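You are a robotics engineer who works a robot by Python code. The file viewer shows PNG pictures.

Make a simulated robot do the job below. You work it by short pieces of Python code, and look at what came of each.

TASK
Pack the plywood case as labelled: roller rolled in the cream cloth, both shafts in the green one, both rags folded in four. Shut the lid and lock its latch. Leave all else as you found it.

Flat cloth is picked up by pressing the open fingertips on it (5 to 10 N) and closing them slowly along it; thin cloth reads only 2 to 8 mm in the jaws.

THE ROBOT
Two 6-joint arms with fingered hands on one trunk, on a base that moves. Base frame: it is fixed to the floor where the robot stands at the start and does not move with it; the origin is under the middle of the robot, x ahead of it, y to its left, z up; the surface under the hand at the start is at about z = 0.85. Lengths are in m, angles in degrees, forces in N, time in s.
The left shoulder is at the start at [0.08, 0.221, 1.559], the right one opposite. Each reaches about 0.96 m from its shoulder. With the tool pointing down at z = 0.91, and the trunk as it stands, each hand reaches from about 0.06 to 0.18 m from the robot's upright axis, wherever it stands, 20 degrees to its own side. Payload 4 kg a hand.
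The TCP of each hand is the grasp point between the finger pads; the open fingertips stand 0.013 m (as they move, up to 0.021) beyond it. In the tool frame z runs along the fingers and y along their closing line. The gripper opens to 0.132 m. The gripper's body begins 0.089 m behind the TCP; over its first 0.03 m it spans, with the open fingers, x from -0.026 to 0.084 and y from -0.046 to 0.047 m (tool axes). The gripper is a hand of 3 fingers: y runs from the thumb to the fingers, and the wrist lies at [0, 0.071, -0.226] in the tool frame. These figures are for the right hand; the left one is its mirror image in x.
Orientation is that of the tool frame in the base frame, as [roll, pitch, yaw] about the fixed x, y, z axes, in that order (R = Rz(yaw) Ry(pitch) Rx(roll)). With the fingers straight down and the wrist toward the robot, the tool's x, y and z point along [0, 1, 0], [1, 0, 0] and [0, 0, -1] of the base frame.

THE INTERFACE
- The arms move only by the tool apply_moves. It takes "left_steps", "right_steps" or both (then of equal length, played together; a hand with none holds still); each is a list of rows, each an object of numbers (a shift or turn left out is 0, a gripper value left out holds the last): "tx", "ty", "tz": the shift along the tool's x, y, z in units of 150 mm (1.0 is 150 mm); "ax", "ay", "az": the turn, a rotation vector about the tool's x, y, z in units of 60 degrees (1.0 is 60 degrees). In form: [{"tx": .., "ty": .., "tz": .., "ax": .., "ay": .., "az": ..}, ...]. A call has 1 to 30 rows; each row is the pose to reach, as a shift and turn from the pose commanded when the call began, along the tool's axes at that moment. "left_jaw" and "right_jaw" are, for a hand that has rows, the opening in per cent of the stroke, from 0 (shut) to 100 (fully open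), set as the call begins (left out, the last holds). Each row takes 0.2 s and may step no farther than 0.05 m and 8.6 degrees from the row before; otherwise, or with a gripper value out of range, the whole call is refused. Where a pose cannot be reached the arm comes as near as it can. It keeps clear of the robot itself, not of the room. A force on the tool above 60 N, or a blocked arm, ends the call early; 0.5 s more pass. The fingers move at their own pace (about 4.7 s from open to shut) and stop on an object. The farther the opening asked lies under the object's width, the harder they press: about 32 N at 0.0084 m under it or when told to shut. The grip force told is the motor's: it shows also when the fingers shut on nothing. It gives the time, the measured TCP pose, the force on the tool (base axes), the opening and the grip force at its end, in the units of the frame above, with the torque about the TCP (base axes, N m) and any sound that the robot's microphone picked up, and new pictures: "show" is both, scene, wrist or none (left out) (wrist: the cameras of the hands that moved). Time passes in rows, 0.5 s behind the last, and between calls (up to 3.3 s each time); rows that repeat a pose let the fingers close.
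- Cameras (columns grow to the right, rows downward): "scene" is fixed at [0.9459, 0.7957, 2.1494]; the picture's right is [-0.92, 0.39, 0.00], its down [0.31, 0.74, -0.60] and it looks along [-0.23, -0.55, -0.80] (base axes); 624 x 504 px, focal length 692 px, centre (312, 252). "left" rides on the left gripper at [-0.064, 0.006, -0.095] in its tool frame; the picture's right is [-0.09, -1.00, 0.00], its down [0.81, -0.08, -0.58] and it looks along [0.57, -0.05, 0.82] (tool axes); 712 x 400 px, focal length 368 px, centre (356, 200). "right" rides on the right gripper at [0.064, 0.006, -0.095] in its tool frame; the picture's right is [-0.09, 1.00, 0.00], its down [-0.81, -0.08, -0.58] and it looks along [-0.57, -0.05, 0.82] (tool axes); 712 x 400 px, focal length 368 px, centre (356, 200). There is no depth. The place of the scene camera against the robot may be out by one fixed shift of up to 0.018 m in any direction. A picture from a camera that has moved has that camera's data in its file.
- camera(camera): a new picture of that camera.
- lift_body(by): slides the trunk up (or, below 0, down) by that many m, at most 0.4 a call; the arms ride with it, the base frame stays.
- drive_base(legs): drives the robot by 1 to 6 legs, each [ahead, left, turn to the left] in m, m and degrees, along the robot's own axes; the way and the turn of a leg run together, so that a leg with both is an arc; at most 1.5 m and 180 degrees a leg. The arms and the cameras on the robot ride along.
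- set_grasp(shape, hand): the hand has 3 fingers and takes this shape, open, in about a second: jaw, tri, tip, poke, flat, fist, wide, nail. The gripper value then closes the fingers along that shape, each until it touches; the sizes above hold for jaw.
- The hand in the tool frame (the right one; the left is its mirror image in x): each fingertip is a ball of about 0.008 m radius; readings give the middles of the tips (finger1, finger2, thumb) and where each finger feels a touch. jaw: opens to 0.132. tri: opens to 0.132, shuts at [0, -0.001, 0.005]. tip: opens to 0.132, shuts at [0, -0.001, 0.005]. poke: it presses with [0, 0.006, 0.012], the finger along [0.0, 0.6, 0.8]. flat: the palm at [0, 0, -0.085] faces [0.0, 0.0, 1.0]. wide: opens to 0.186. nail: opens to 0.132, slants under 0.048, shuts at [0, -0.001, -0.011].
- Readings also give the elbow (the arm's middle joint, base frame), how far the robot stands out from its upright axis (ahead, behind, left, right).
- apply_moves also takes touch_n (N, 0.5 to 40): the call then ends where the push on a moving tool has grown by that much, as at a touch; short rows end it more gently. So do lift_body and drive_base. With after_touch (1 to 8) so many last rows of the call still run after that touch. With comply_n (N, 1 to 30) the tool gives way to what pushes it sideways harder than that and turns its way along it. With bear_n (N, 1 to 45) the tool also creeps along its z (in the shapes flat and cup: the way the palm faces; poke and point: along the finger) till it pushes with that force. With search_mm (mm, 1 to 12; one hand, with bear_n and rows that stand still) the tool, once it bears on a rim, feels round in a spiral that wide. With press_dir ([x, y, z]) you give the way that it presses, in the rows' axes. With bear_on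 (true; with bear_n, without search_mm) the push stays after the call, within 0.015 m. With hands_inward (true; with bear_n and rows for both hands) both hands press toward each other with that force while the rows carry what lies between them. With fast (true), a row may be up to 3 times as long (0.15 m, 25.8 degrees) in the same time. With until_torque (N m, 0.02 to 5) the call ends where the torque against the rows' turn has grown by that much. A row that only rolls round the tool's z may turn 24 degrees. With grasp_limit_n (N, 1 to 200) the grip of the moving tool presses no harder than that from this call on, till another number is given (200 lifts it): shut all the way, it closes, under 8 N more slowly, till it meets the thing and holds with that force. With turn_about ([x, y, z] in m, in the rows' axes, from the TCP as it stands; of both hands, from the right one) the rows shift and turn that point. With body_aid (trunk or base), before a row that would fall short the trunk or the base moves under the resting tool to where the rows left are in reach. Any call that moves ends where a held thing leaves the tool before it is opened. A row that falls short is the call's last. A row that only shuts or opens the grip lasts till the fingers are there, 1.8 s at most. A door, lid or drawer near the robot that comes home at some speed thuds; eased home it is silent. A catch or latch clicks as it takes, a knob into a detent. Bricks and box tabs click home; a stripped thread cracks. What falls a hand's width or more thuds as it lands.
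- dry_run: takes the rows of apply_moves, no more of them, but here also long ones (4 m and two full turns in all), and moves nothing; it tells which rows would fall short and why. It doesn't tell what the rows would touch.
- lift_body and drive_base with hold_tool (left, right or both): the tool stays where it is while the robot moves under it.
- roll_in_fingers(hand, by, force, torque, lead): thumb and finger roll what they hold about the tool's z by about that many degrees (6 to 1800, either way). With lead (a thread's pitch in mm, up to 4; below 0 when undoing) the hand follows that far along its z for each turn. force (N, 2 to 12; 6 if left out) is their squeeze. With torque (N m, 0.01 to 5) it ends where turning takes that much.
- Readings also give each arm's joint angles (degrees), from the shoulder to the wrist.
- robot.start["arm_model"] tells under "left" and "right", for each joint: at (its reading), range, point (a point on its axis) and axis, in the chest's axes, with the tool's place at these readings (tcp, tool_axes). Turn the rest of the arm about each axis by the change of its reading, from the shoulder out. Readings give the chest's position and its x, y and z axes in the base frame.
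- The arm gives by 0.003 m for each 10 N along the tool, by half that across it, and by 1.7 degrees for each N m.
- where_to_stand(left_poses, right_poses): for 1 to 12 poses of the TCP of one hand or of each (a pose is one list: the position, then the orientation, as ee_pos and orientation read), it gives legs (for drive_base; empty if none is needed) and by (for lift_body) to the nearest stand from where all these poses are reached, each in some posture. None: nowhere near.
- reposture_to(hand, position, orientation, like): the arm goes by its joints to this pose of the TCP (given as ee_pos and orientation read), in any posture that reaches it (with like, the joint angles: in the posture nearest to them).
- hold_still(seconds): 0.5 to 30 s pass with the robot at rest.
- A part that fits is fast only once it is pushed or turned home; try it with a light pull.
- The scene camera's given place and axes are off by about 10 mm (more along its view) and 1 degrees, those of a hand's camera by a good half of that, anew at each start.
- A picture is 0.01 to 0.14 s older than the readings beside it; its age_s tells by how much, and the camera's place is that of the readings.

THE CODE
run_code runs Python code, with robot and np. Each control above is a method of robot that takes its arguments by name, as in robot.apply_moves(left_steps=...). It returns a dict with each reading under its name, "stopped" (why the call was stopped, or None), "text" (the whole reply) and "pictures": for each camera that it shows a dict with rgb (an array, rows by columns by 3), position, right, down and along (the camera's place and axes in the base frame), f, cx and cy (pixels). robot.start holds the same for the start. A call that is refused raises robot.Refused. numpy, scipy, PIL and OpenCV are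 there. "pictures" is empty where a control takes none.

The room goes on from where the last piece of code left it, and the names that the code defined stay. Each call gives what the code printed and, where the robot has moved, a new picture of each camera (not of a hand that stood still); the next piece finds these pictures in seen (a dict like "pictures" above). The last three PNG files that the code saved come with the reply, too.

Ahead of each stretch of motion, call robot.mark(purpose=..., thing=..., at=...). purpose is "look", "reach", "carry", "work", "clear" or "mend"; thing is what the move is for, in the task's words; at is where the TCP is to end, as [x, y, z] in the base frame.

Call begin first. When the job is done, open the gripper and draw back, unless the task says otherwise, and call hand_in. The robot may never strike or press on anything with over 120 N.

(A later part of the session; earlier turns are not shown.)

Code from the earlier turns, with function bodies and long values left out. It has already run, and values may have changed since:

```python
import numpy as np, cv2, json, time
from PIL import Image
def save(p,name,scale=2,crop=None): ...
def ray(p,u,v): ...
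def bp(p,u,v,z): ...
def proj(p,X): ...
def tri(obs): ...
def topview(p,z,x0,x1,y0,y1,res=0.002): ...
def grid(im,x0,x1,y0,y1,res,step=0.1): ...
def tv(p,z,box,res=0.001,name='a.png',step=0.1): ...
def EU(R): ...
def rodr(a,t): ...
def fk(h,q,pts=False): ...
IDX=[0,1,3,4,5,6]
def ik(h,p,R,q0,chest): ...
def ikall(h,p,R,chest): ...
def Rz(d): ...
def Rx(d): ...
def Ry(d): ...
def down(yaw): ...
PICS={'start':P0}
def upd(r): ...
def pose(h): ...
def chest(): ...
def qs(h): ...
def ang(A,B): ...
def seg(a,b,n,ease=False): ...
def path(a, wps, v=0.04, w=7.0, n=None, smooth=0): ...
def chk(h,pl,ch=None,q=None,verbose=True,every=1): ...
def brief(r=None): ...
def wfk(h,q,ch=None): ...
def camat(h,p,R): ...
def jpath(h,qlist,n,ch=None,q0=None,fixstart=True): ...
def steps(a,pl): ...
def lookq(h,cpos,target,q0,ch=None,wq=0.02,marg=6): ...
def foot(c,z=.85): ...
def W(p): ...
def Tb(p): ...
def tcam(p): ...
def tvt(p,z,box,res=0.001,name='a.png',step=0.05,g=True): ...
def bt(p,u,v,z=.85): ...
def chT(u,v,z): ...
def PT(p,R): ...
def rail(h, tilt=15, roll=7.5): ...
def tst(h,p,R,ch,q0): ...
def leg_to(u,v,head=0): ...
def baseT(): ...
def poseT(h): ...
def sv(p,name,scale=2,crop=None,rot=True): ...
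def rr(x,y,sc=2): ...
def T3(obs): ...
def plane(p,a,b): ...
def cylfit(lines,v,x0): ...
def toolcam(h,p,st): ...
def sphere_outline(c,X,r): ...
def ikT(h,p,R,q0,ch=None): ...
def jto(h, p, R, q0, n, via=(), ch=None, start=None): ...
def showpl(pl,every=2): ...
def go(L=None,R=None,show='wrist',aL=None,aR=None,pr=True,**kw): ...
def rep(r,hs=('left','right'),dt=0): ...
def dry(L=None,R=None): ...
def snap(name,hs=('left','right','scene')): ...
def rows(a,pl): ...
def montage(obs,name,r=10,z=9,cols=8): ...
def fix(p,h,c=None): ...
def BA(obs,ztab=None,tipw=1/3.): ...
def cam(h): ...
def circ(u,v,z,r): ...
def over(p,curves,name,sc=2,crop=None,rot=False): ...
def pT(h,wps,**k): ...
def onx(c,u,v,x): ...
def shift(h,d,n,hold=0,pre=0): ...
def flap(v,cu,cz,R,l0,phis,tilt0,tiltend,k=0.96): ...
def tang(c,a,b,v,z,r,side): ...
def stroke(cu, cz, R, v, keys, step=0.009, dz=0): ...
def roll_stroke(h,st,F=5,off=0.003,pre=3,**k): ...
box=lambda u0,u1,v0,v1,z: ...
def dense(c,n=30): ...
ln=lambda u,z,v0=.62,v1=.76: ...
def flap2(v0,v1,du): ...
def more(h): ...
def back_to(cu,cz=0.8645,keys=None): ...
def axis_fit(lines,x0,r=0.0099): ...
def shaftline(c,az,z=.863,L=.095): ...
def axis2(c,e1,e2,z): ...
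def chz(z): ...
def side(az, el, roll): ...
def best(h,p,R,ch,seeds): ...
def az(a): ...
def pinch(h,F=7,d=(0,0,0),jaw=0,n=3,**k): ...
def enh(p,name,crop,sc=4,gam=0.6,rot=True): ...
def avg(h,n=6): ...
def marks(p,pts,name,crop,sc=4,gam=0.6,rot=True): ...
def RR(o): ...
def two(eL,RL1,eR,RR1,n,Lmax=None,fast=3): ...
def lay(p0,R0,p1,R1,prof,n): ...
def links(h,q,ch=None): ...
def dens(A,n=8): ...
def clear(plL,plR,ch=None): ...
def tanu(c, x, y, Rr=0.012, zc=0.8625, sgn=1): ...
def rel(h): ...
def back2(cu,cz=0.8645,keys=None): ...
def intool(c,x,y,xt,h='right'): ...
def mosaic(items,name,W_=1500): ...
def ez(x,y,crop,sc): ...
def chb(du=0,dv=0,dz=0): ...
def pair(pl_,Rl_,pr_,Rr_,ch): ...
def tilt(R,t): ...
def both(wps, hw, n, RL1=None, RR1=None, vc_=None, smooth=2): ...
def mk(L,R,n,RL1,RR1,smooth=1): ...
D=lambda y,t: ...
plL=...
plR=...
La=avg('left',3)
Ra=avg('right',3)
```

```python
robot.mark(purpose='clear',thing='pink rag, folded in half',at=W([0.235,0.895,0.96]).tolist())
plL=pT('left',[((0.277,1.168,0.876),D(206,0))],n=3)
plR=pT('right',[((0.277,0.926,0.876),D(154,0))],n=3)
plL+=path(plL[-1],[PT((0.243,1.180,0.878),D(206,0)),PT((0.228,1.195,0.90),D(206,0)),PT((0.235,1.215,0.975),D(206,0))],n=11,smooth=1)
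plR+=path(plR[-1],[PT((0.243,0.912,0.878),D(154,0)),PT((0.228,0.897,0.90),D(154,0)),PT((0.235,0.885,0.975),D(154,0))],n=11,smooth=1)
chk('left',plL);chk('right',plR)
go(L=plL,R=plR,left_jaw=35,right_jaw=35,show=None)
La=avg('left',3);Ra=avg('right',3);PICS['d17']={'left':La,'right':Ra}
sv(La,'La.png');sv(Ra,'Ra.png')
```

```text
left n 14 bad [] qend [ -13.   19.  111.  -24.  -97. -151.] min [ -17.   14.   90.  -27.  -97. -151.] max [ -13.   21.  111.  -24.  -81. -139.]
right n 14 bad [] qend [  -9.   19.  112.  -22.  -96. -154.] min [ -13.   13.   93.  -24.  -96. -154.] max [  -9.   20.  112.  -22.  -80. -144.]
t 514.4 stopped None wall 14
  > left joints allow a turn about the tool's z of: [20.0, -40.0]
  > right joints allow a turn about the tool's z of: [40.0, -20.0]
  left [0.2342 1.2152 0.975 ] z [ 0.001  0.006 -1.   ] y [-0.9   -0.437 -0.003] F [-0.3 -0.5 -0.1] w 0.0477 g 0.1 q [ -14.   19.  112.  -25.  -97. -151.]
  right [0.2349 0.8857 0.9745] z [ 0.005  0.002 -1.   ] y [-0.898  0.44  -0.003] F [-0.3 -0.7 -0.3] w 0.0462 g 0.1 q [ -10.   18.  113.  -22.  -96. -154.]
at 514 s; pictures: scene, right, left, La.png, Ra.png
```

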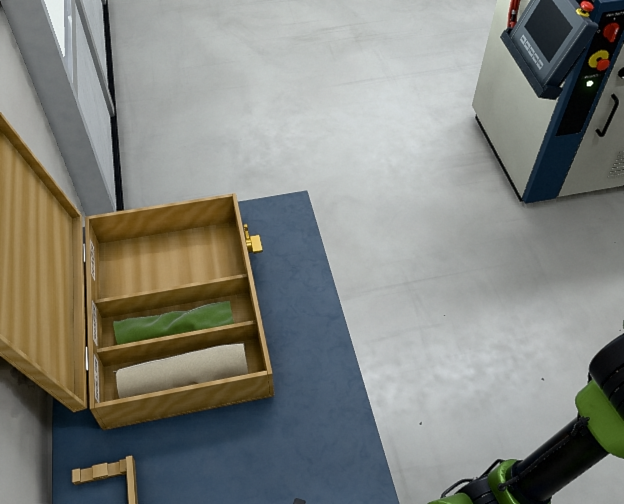

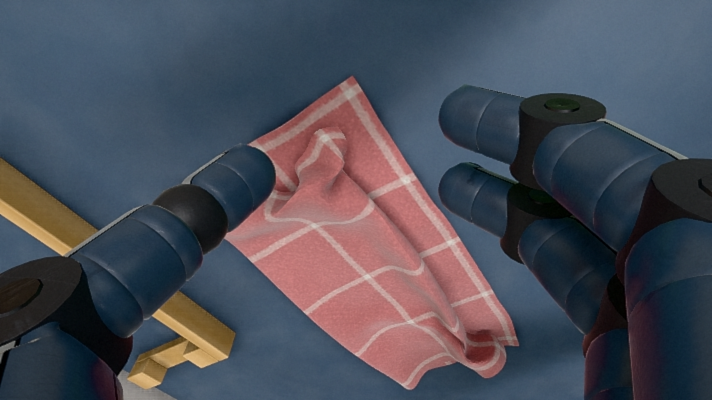

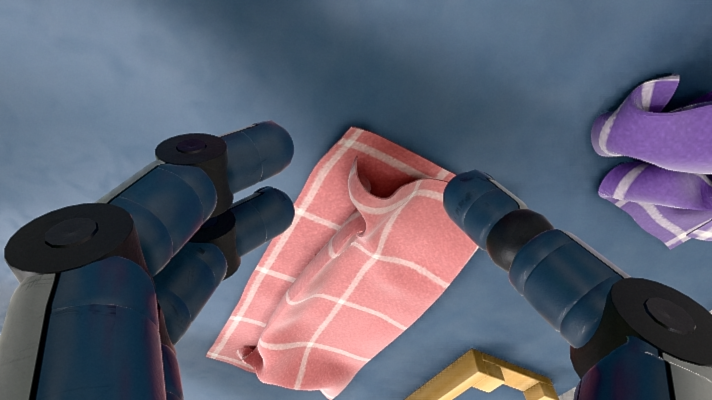

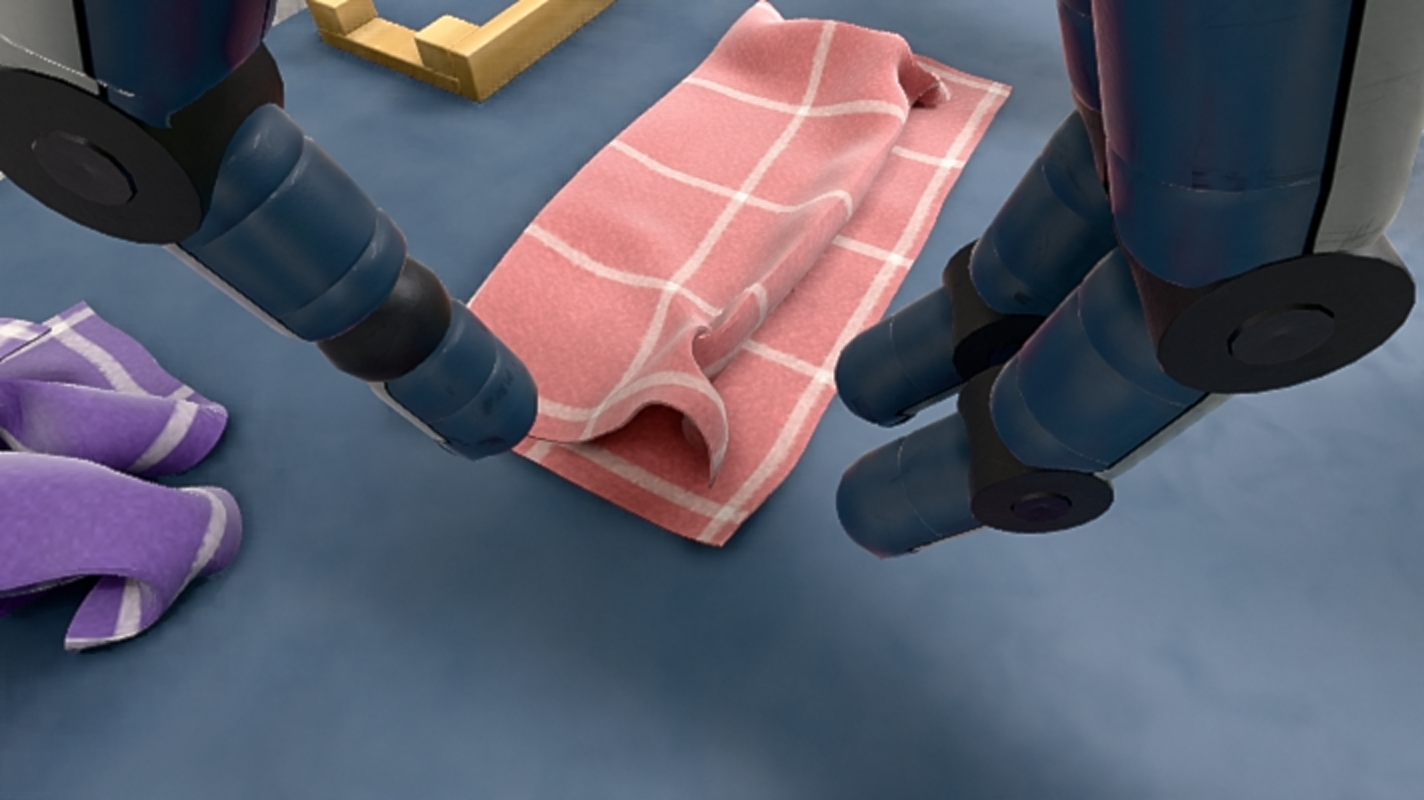

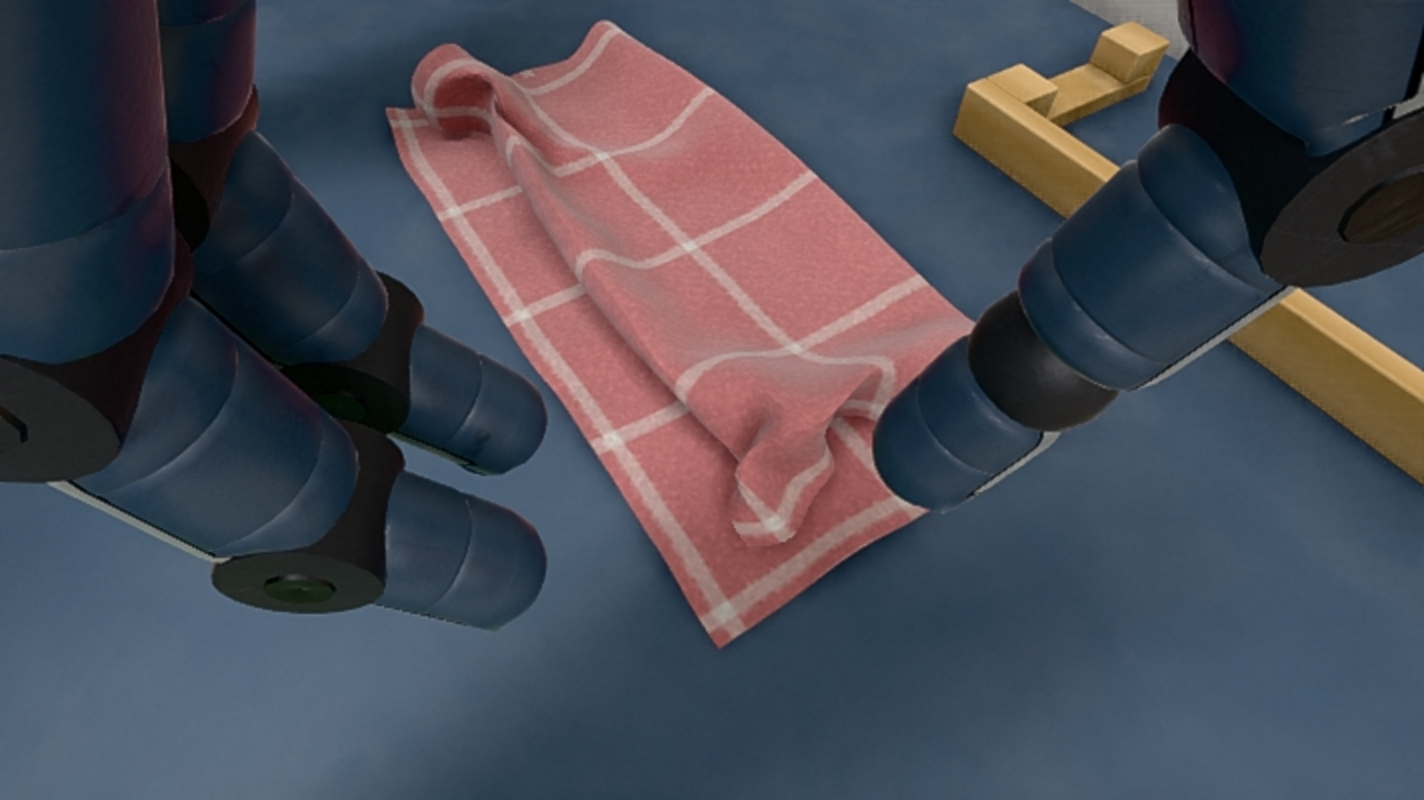

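```python
a=tvt(La,0.855,(0.20,0.44,0.86,1.24),res=0.0006,name=None);b=tvt(Ra,0.855,(0.20,0.44,0.86,1.24),res=0.0006,name=None)
Image.fromarray(cv2.resize(np.vstack([a,b]),None,fx=1.6,fy=1.6)).save('a.png')
mosaic([(La,(270,130,430,290),4.5),(Ra,(320,150,480,340),4.5)],'b.png')
```

```text
at 514 s; pictures: a.png, b.png
```

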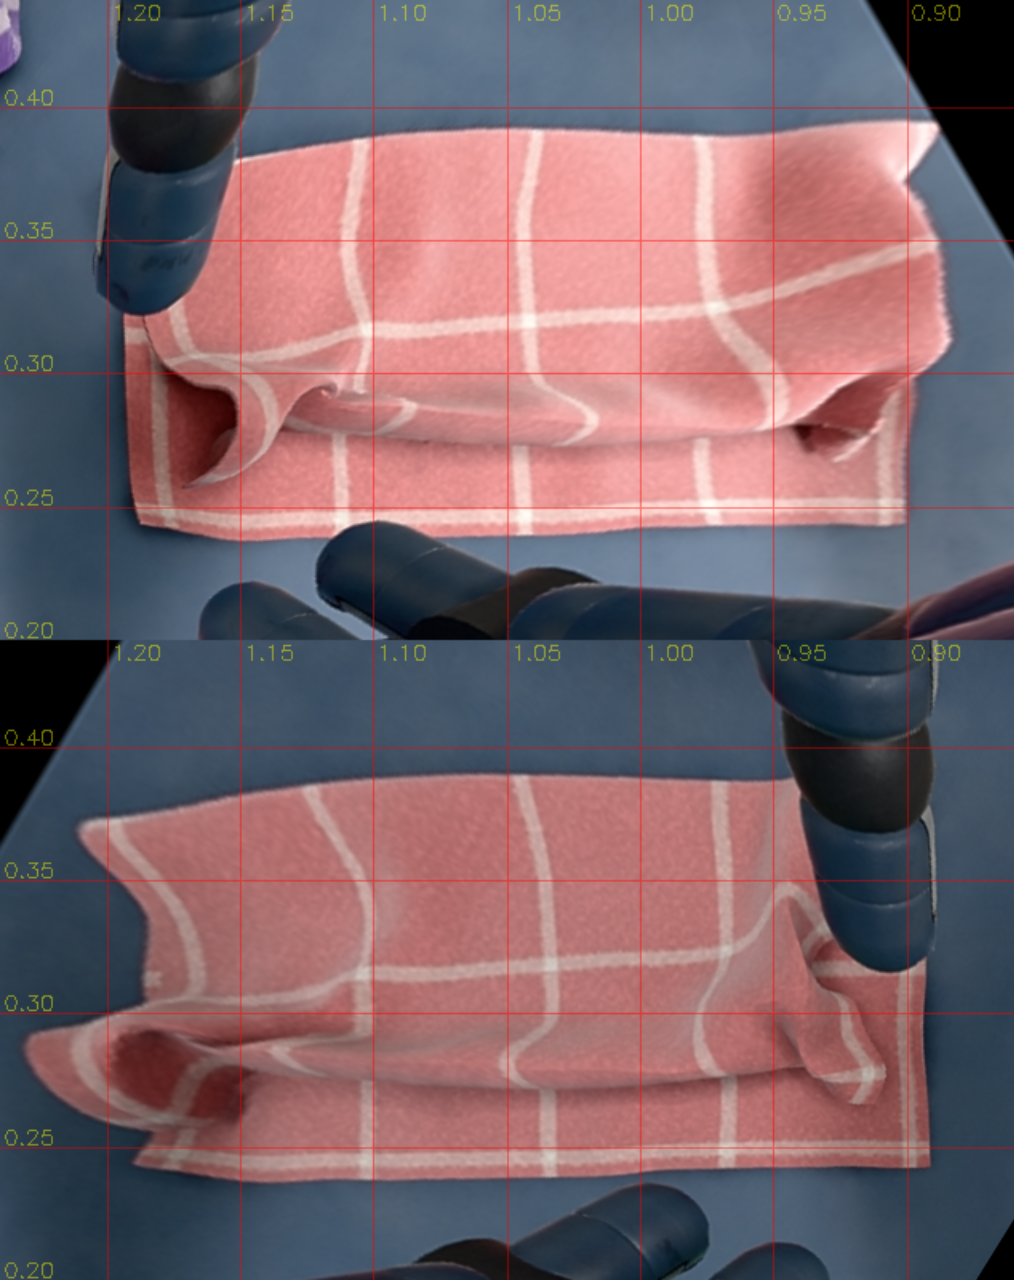

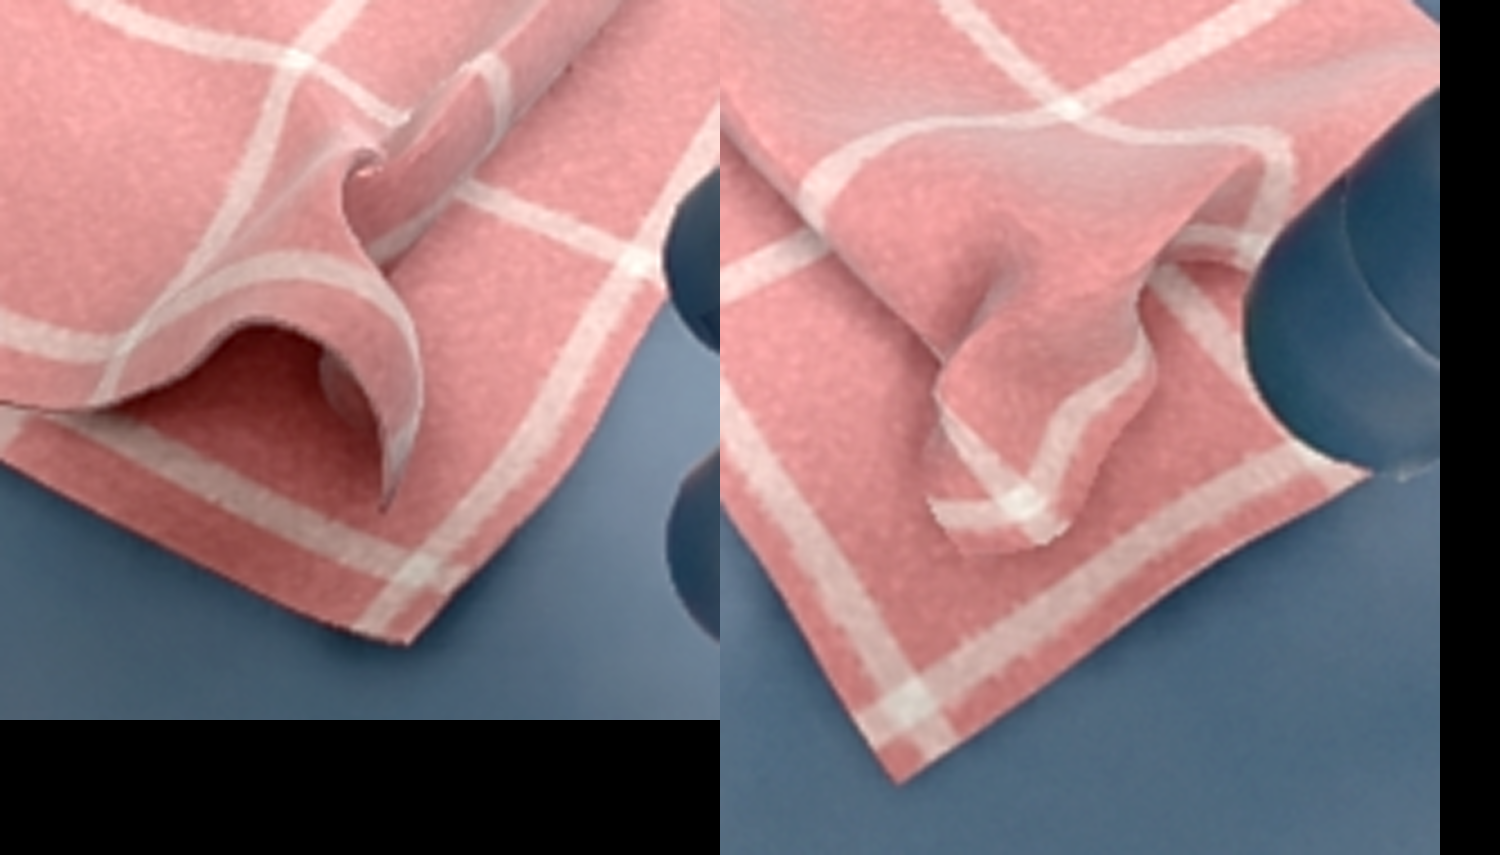

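```python
c0=np.array([0.333,1.042]);c1=np.array([0.275,1.075])
for y0 in (90,100,110):
    q,e=ikT('right',np.r_[c0,0.868],down(y0),qs('right'));print(y0,np.round(q[IDX]),round(e,1))
for y0 in (180,190,200):
    q,e=ikT('right',np.r_[c1,0.868],down(y0),qs('right'));print(y0,np.round(q[IDX]),round(e,1))
def lean(R,t): return Rx(t)@R    # t>0: wrist leans to the right (-v)
print(lean(down(180),8)[:,2])
for t in (6,8,10):
  for sep in (0.095,0.105):
    print(t,sep,pair(np.array([0.275,1.07+sep/2,0.868]),lean(down(180),-t),np.array([0.275,1.07-sep/2,0.868]),lean(down(180),t),chest()))
plR=pT('right',[((0.31,1.0,0.94),down(110)),((0.333,1.042,0.90),down(95)),((0.333,1.042,0.872),down(95))],n=14,smooth=1)
plL=pT('left',[((0.235,1.265,0.965),down(200))],n=14)
chk('right',plR);chk('left',plL);print(clear(plL,plR));print(dry(plL,plR))
```

```text
90 [ -24.   50.   39.  -37. -104.  -70.] 0.0
100 [ -25.   47.   46.  -39. -101.  -80.] 0.0
110 [-25.  43.  51. -40. -97. -89.] 0.0
180 [ -26.   24.   85.  -17.  -72. -154.] 0.0
190 [ -25.   23.   86.  -10.  -70. -165.] 0.0
200 [ -24.   22.   87.   -5.  -69. -173.] 7.3
[ 0.      0.1392 -0.9903]
6 0.095 ([-17.0, 19.0, 92.0, -7.0, -71.0, -161.0], np.float64(0.0), [-18.0, 19.0, 92.0, -8.0, -71.0, -160.0], np.float64(0.0), np.float64(0.095))
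6 0.105 ([-17.0, 18.0, 93.0, -7.0, -71.0, -161.0], np.float64(0.0), [-18.0, 19.0, 92.0, -7.0, -71.0, -160.0], np.float64(0.0), np.float64(0.105))
8 0.095 ([-16.0, 18.0, 93.0, -5.0, -71.0, -161.0], np.float64(0.0), [-17.0, 19.0, 92.0, -5.0, -70.0, -160.0], np.float64(0.0), np.float64(0.095))
8 0.105 ([-16.0, 18.0, 93.0, -4.0, -71.0, -161.0], np.float64(0.0), [-17.0, 18.0, 92.0, -5.0, -71.0, -160.0], np.float64(0.0), np.float64(0.105))
10 0.095 ([-16.0, 18.0, 93.0, -3.0, -70.0, -161.0], np.float64(0.0), [-17.0, 18.0, 92.0, -3.0, -70.0, -160.0], np.float64(0.0), np.float64(0.095))
10 0.105 ([-15.0, 18.0, 93.0, -2.0, -70.0, -161.0], np.float64(0.0), [-16.0, 18.0, 93.0, -3.0, -70.0, -160.0], np.float64(0.0), np.float64(0.105))
right n 14 bad [] qend [ -24.   48.   43.  -39. -103.  -76.] min [ -24.   20.   43.  -42. -108. -149.] max [-11.  48. 109. -26. -96. -76.]
left n 14 bad [] qend [  -6.   17.  113.  -16.  -93. -160.] min [ -13.   17.  111.  -24.  -96. -160.] max [  -6.   19.  113.  -16.  -93. -152.]
[0.25 0.24 0.23 0.22 0.21 0.21 0.2  0.2  0.19 0.19 0.18 0.18 0.18 0.18]
True
at 514 s; pictures: scene
```

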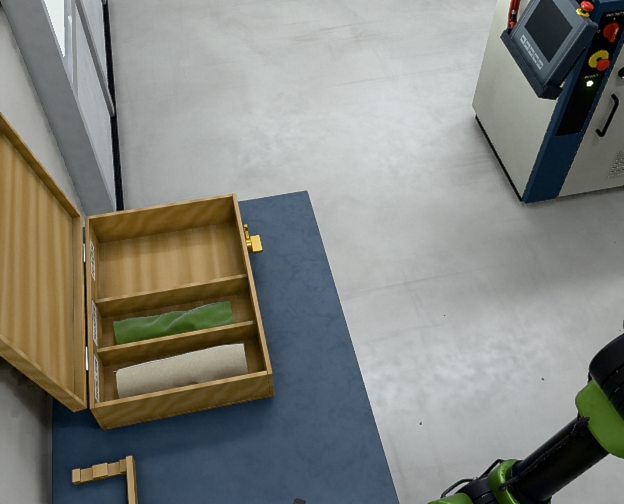

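```python
for t in (0,4,8,12):
    plL=pT('left',[((0.275,1.07+0.0475,0.868),lean(down(180),-t))],n=6)
    plR=pT('right',[((0.275,1.07-0.0475,0.868),lean(down(180),t))],n=6)
    print(t,dry(plL,plR))
qL,_=ikT('left',np.array([0.275,1.1175,0.868]),lean(down(180),-8),qs('left'));qR,_=ikT('right',np.array([0.275,1.0225,0.868]),lean(down(180),8),qs('right'))
print(np.array([Tb(x) for x in links('left',qL)]));print(np.array([Tb(x) for x in links('right',qR)]))
```

```text
0 True
4 True
8 True
12 True
[[-1.0149  1.3962  1.3487]
 [-0.8621  1.3796  1.0045]
 [-0.5312  1.3431  1.0914]
 [-0.4589  1.3411  0.9869]
 [-0.4559  1.3247  0.868 ]]
[[-0.9374  0.9615  1.3487]
 [-0.7986  1.0338  1.0058]
 [-0.5031  1.1878  1.0915]
 [-0.4361  1.2148  0.9869]
 [-0.4391  1.2312  0.868 ]]
at 514 s; pictures: scene
```

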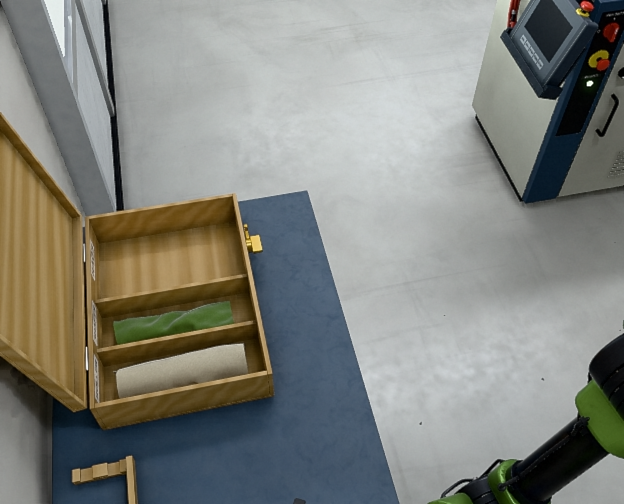

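```python
for t,sep in ((0,0.08),(0,0.06),(0,0.04),(6,0.06),(6,0.04)):
    plL=pT('left',[((0.275,1.07+sep/2,0.868),lean(down(180),-t))],n=6)
    plR=pT('right',[((0.275,1.07-sep/2,0.868),lean(down(180),t))],n=6)
    print(t,sep,dry(plL,plR))
```

```text
left hand would fall short: row 6 (row 6: the arm would meet the other arm; short by 0.004 m and 1.0 degrees; another posture of the arm reaches the last pose; with body_aid the robot looks for a place from which the rows are in reach)
left fingertips at the last pose, as now bent (base frame): [[0.929, 0.793, 0.863], [0.925, 0.769, 0.864], [0.989, 0.77, 0.865]]
right fingertips at the last pose, as now bent (base frame): [[0.909, 0.691, 0.863], [0.913, 0.715, 0.863], [0.973, 0.692, 0.864]]
0 0.08 False
left hand would fall short: row 6 (row 6: the arm would meet the other arm; short by 0.01 m and 2.0 degrees; another posture of the arm reaches the last pose; with body_aid the robot looks for a place from which the rows are in reach)
right hand would fall short: row 6 (row 6: the arm would meet the other arm; short by 0.012 m and 2.0 degrees; another posture of the arm reaches the last pose; with body_aid the robot looks for a place from which the rows are in reach)
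left fingertips at the last pose, as now bent (base frame): [[0.927, 0.783, 0.864], [0.923, 0.76, 0.864], [0.987, 0.76, 0.865]]
right fingertips at the last pose, as now bent (base frame): [[0.911, 0.701, 0.863], [0.915, 0.725, 0.863], [0.975, 0.702, 0.864]]
0 0.06 False
left hand would fall short: row 5, 6 (row 5: the arm would meet the other arm; short by 0.008 m and 1.0 degrees; another posture of the arm reaches the last pose; with body_aid the robot looks for a place from which the rows are in reach)
right hand would fall short: row 6 (row 6: the arm would meet the other arm; short by 0.024 m and 3.0 degrees; another posture of the arm reaches the last pose; with body_aid the robot looks for a place from which the rows are in reach)
left fingertips at the last pose, as now bent (base frame): [[0.925, 0.773, 0.864], [0.921, 0.75, 0.864], [0.985, 0.751, 0.865]]
right fingertips at the last pose, as now bent (base frame): [[0.913, 0.711, 0.863], [0.917, 0.734, 0.863], [0.977, 0.712, 0.864]]
0 0.04 False
6 0.06 True
left hand would fall short: row 6 (row 6: the arm would meet the other arm; short by 0.005 m and 1.0 degrees; another posture of the arm reaches the last pose; with body_aid the robot looks for a place from which the rows are in reach)
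left fingertips at the last pose, as now bent (base frame): [[0.925, 0.773, 0.862], [0.921, 0.749, 0.865], [0.985, 0.75, 0.865]]
right fingertips at the last pose, as now bent (base frame): [[0.913, 0.711, 0.862], [0.917, 0.735, 0.864], [0.977, 0.712, 0.864]]
6 0.04 False
at 514 s; pictures: scene
```

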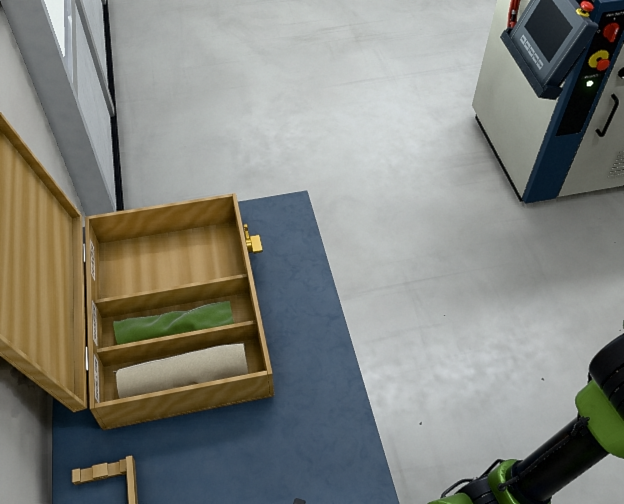

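```python
robot.mark(purpose='reach',thing='pink rag, middle of the strip',at=W([0.335,1.042,0.868]).tolist())
plR=pT('right',[((0.31,1.0,0.945),down(110)),((0.335,1.042,0.91),down(93)),((0.335,1.042,0.871),down(93))],n=15,smooth=1)
plL=pT('left',[((0.25,1.27,0.965),down(196))],n=15)
assert dry(plL,plR)
go(L=plL,R=plR,right_jaw=100,left_jaw=21,show=None)
robot.mark(purpose='work',thing='pink rag, turn the strip',at=W([0.275,1.075,0.868]).tolist())
p,R=poseT('right')
plR=[pose('right')]*3+pT('right',[(p+[-0.025,0.008,0],down(121))],n=6)
go(R=plR,bear_n=5,show=None)
La=avg('left',3);Ra=avg('right',3);PICS['d18']={'left':La,'right':Ra}
sv(La,'La.png');sv(Ra,'Ra.png')
```

```text
t 518.6 stopped None wall 10
  > left joints allow a turn about the tool's z of: [10.0, -60.0]
  > right joints allow a turn about the tool's z of: [20.0, -90.0]
  left [0.2507 1.2695 0.965 ] z [-0.002 -0.004 -1.   ] y [-0.959 -0.284  0.003] F [-0.6  0.3 -0.1] w 0.0273 g 0.0 q [  -5.   18.  111.  -13.  -91. -164.]
  right [0.3347 1.0419 0.8707] z [-0.003 -0.004 -1.   ] y [-0.054  0.999 -0.003] F [-0.3 -1.5  0.4] w 0.1314 g 0.0 q [ -24.   48.   44.  -38. -105.  -74.]
t 521.0 stopped None wall 14
  > right joints allow a turn about the tool's z of: [50.0, -70.0]
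  right [0.3109 1.0492 0.8642] z [ 0.001  0.001 -1.   ] y [-0.514  0.858 -0.   ] F [ 0.1 -0.7  4.2] w 0.1314 g 0.0 q [ -26.   36.   64.  -40.  -95. -100.]
at 521 s; pictures: scene, right, left, La.png, Ra.png
```

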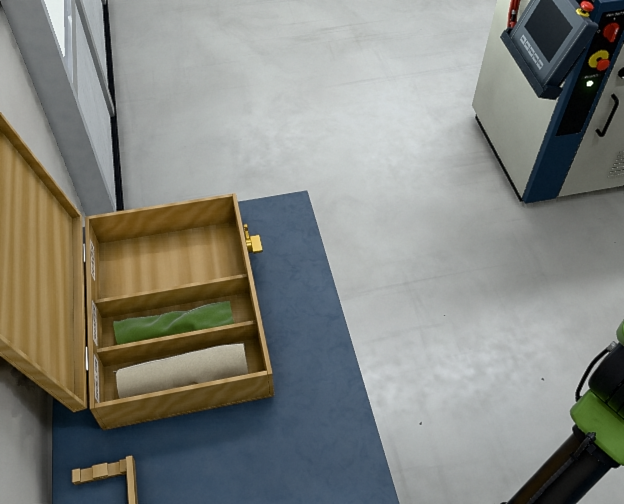

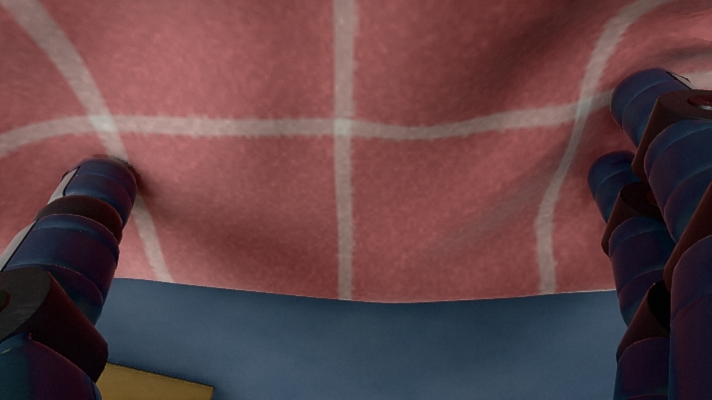

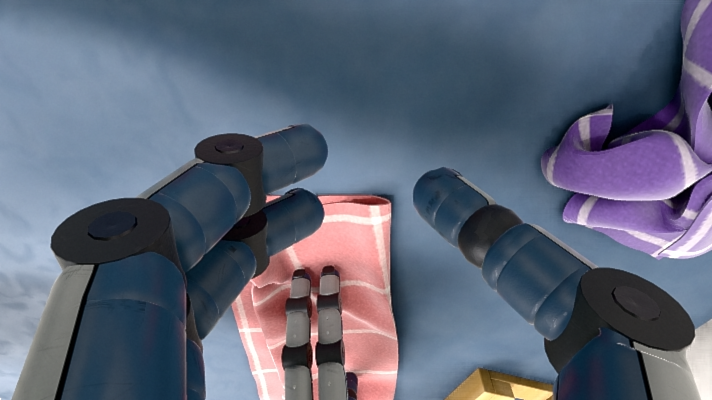

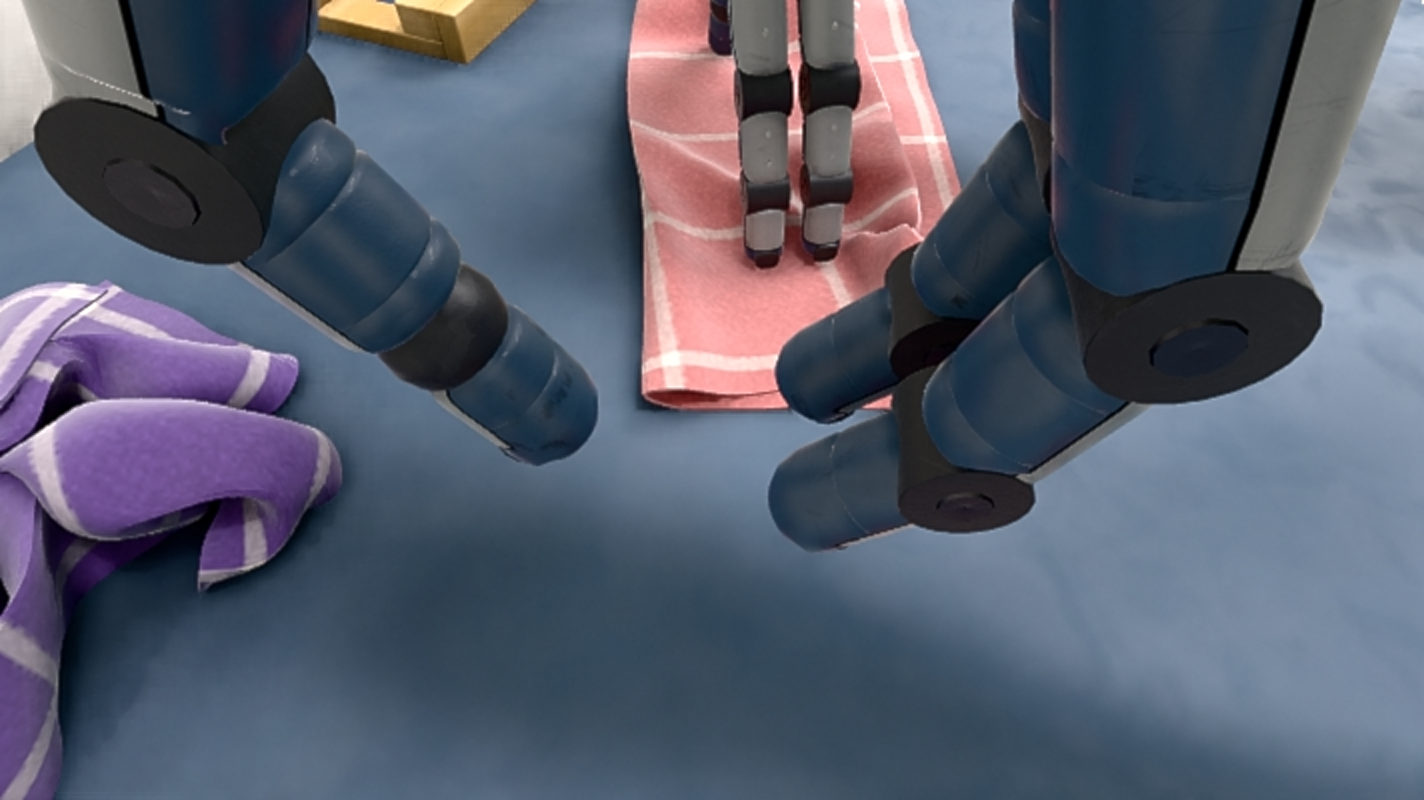

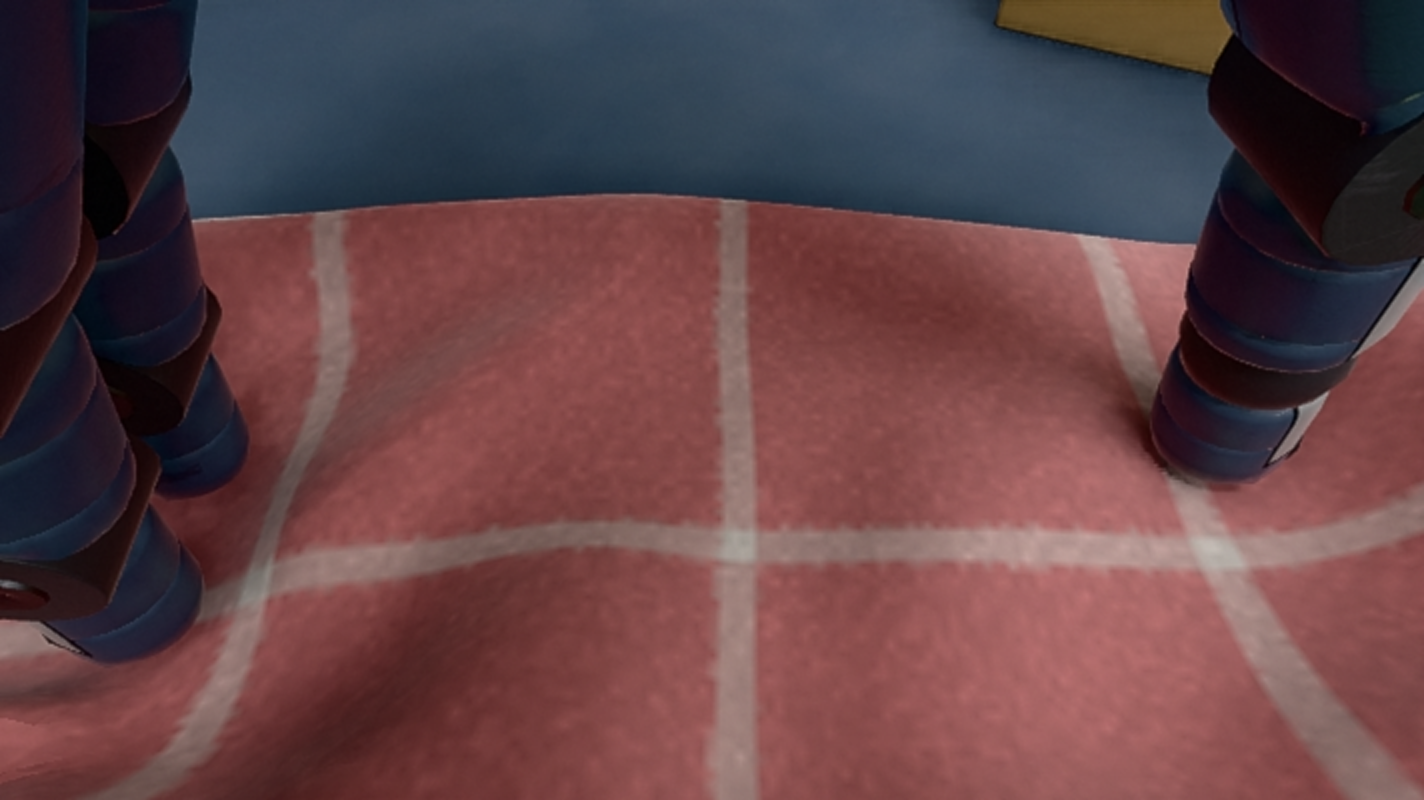

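```python
plR=pT('right',[((0.275,1.078,0.8645),down(183))],n=13)
print(clear(None,plR));assert dry(None,plR)
go(R=plR,bear_n=5,show=None)
La=avg('left',3);Ra=avg('right',3);PICS['d19']={'left':La,'right':Ra}
sv(La,'La.png');sv(Ra,'Ra.png')
```

```text
[0.16 0.16 0.16 0.16 0.17 0.17 0.17 0.17 0.18 0.18 0.18 0.19 0.19]
t 524.1 stopped None wall 23
  > right joints allow a turn about the tool's z of: [90.0, -10.0]
  right [0.2746 1.0783 0.8642] z [ 0.002 -0.003 -1.   ] y [-0.999 -0.051 -0.002] F [ 1.  -0.4  5.2] w 0.1311 g 0.1 q [ -26.   23.   86.  -16.  -72. -157.]
at 524 s; pictures: scene, right, La.png, Ra.png
```

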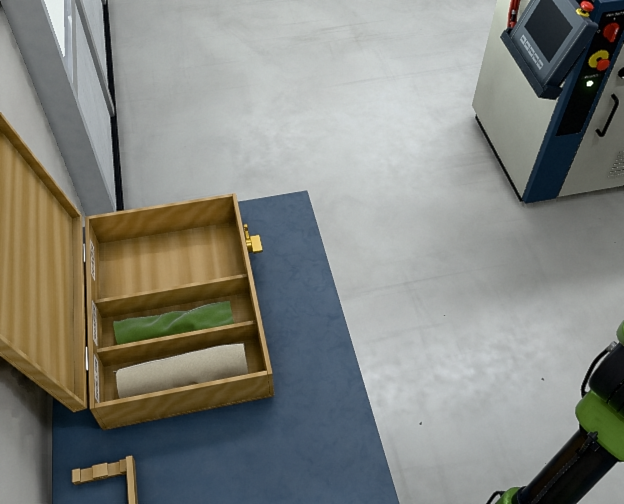

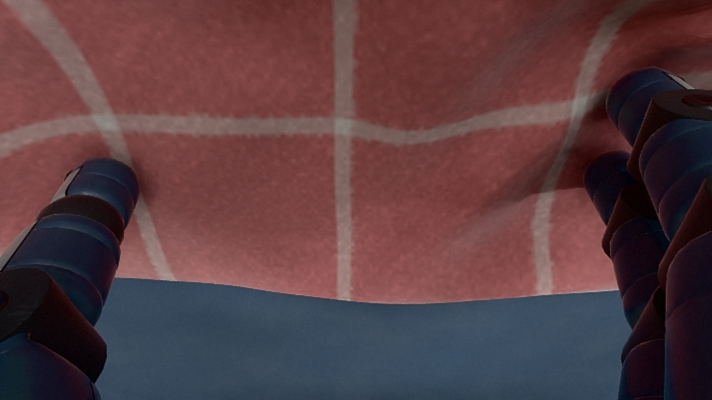

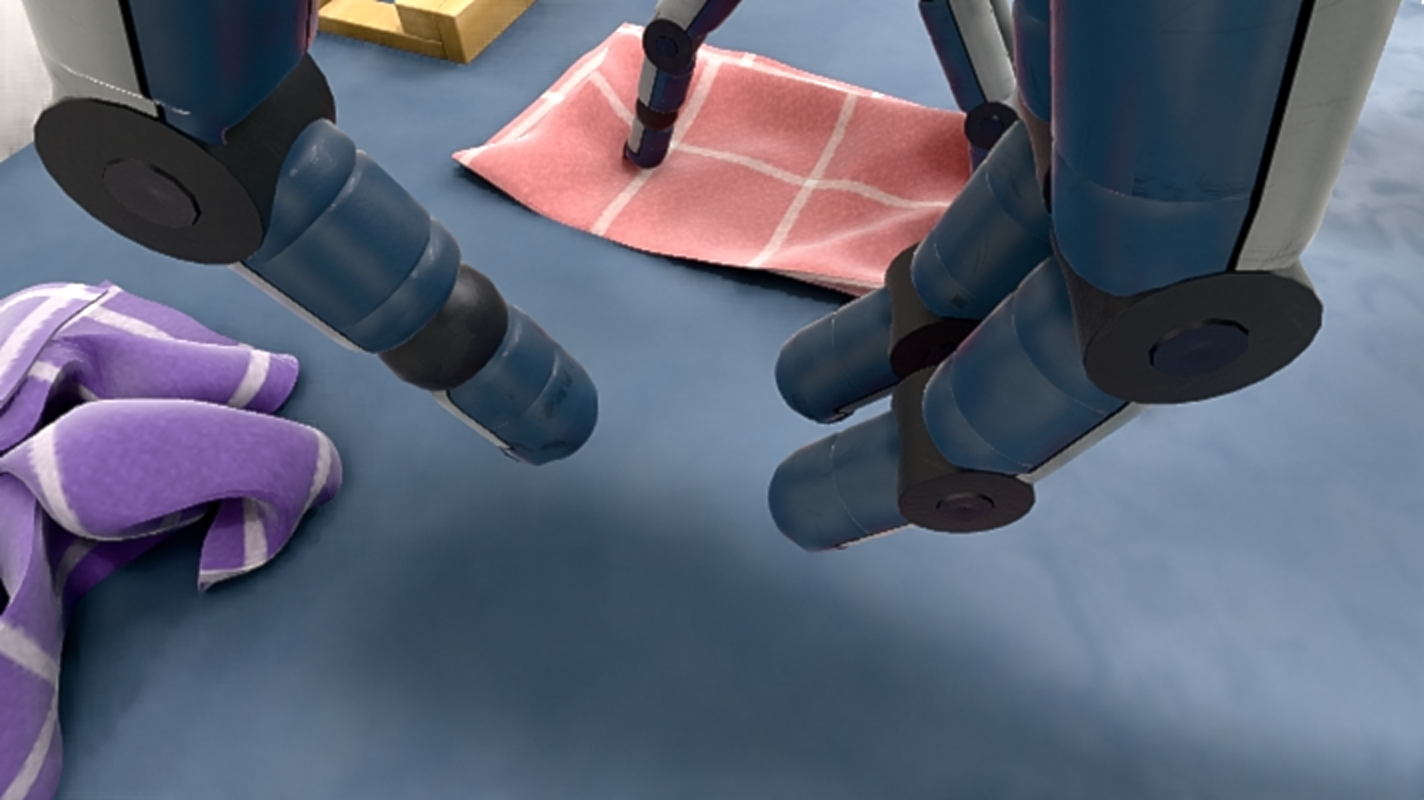

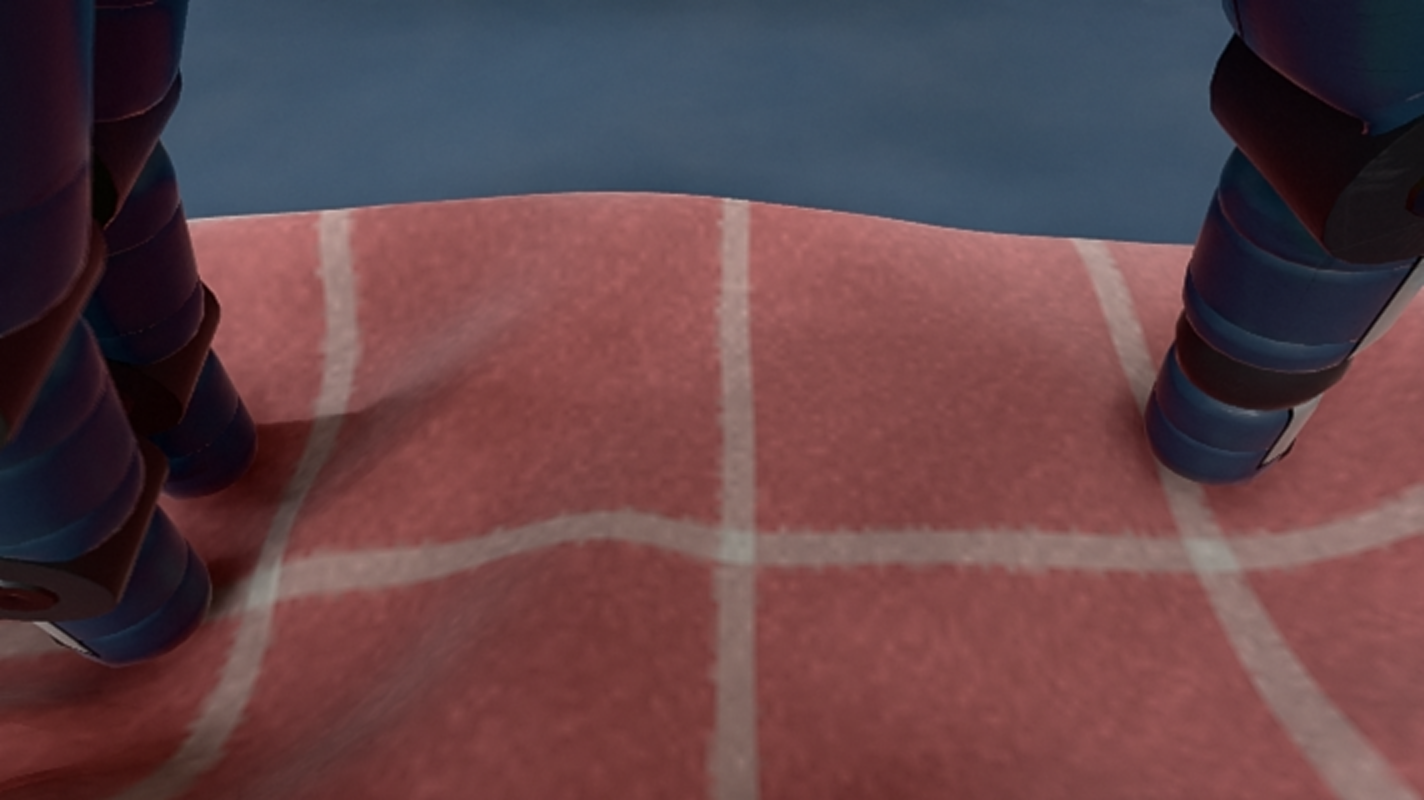

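```python
robot.mark(purpose='reach',thing='pink rag, middle line of the strip',at=W([0.275,1.022,0.866]).tolist())
plR=pT('right',[((0.275,1.072,0.905),down(183)),((0.275,0.995,0.935),lean(down(180),3))],n=11,smooth=1)
plL=pT('left',[((0.275,1.145,0.935),lean(down(181),-3))],n=11)
print(clear(plL,plR));assert dry(plL,plR)
go(L=plL,R=plR,right_jaw=25,left_jaw=25,show=None)
La=avg('left',3);Ra=avg('right',3);PICS['d20']={'left':La,'right':Ra}
sv(La,'La.png');sv(Ra,'Ra.png')
```

```text
[0.18 0.17 0.16 0.16 0.16 0.15 0.15 0.15 0.15 0.15 0.15]
t 527.6 stopped None wall 10
  > left joints allow a turn about the tool's z of: [0.0, -70.0]
  > right joints allow a turn about the tool's z of: [70.0, 0.0]
  left [0.2742 1.1443 0.9351] z [ 0.007 -0.049 -0.999] y [-1.    -0.011 -0.007] F [-0.7  0.8  0.5] w 0.0329 g 0.1 q [ -16.   21.  102.   -9.  -82. -164.]
  right [0.2744 0.9943 0.9318] z [-0.004  0.052 -0.999] y [-1.    -0.004  0.003] F [-0.1 -0.4 -0.1] w 0.0322 g 0.0 q [ -17.   21.  100.   -8.  -82. -164.]
at 528 s; pictures: scene, right, left, La.png, Ra.png
```

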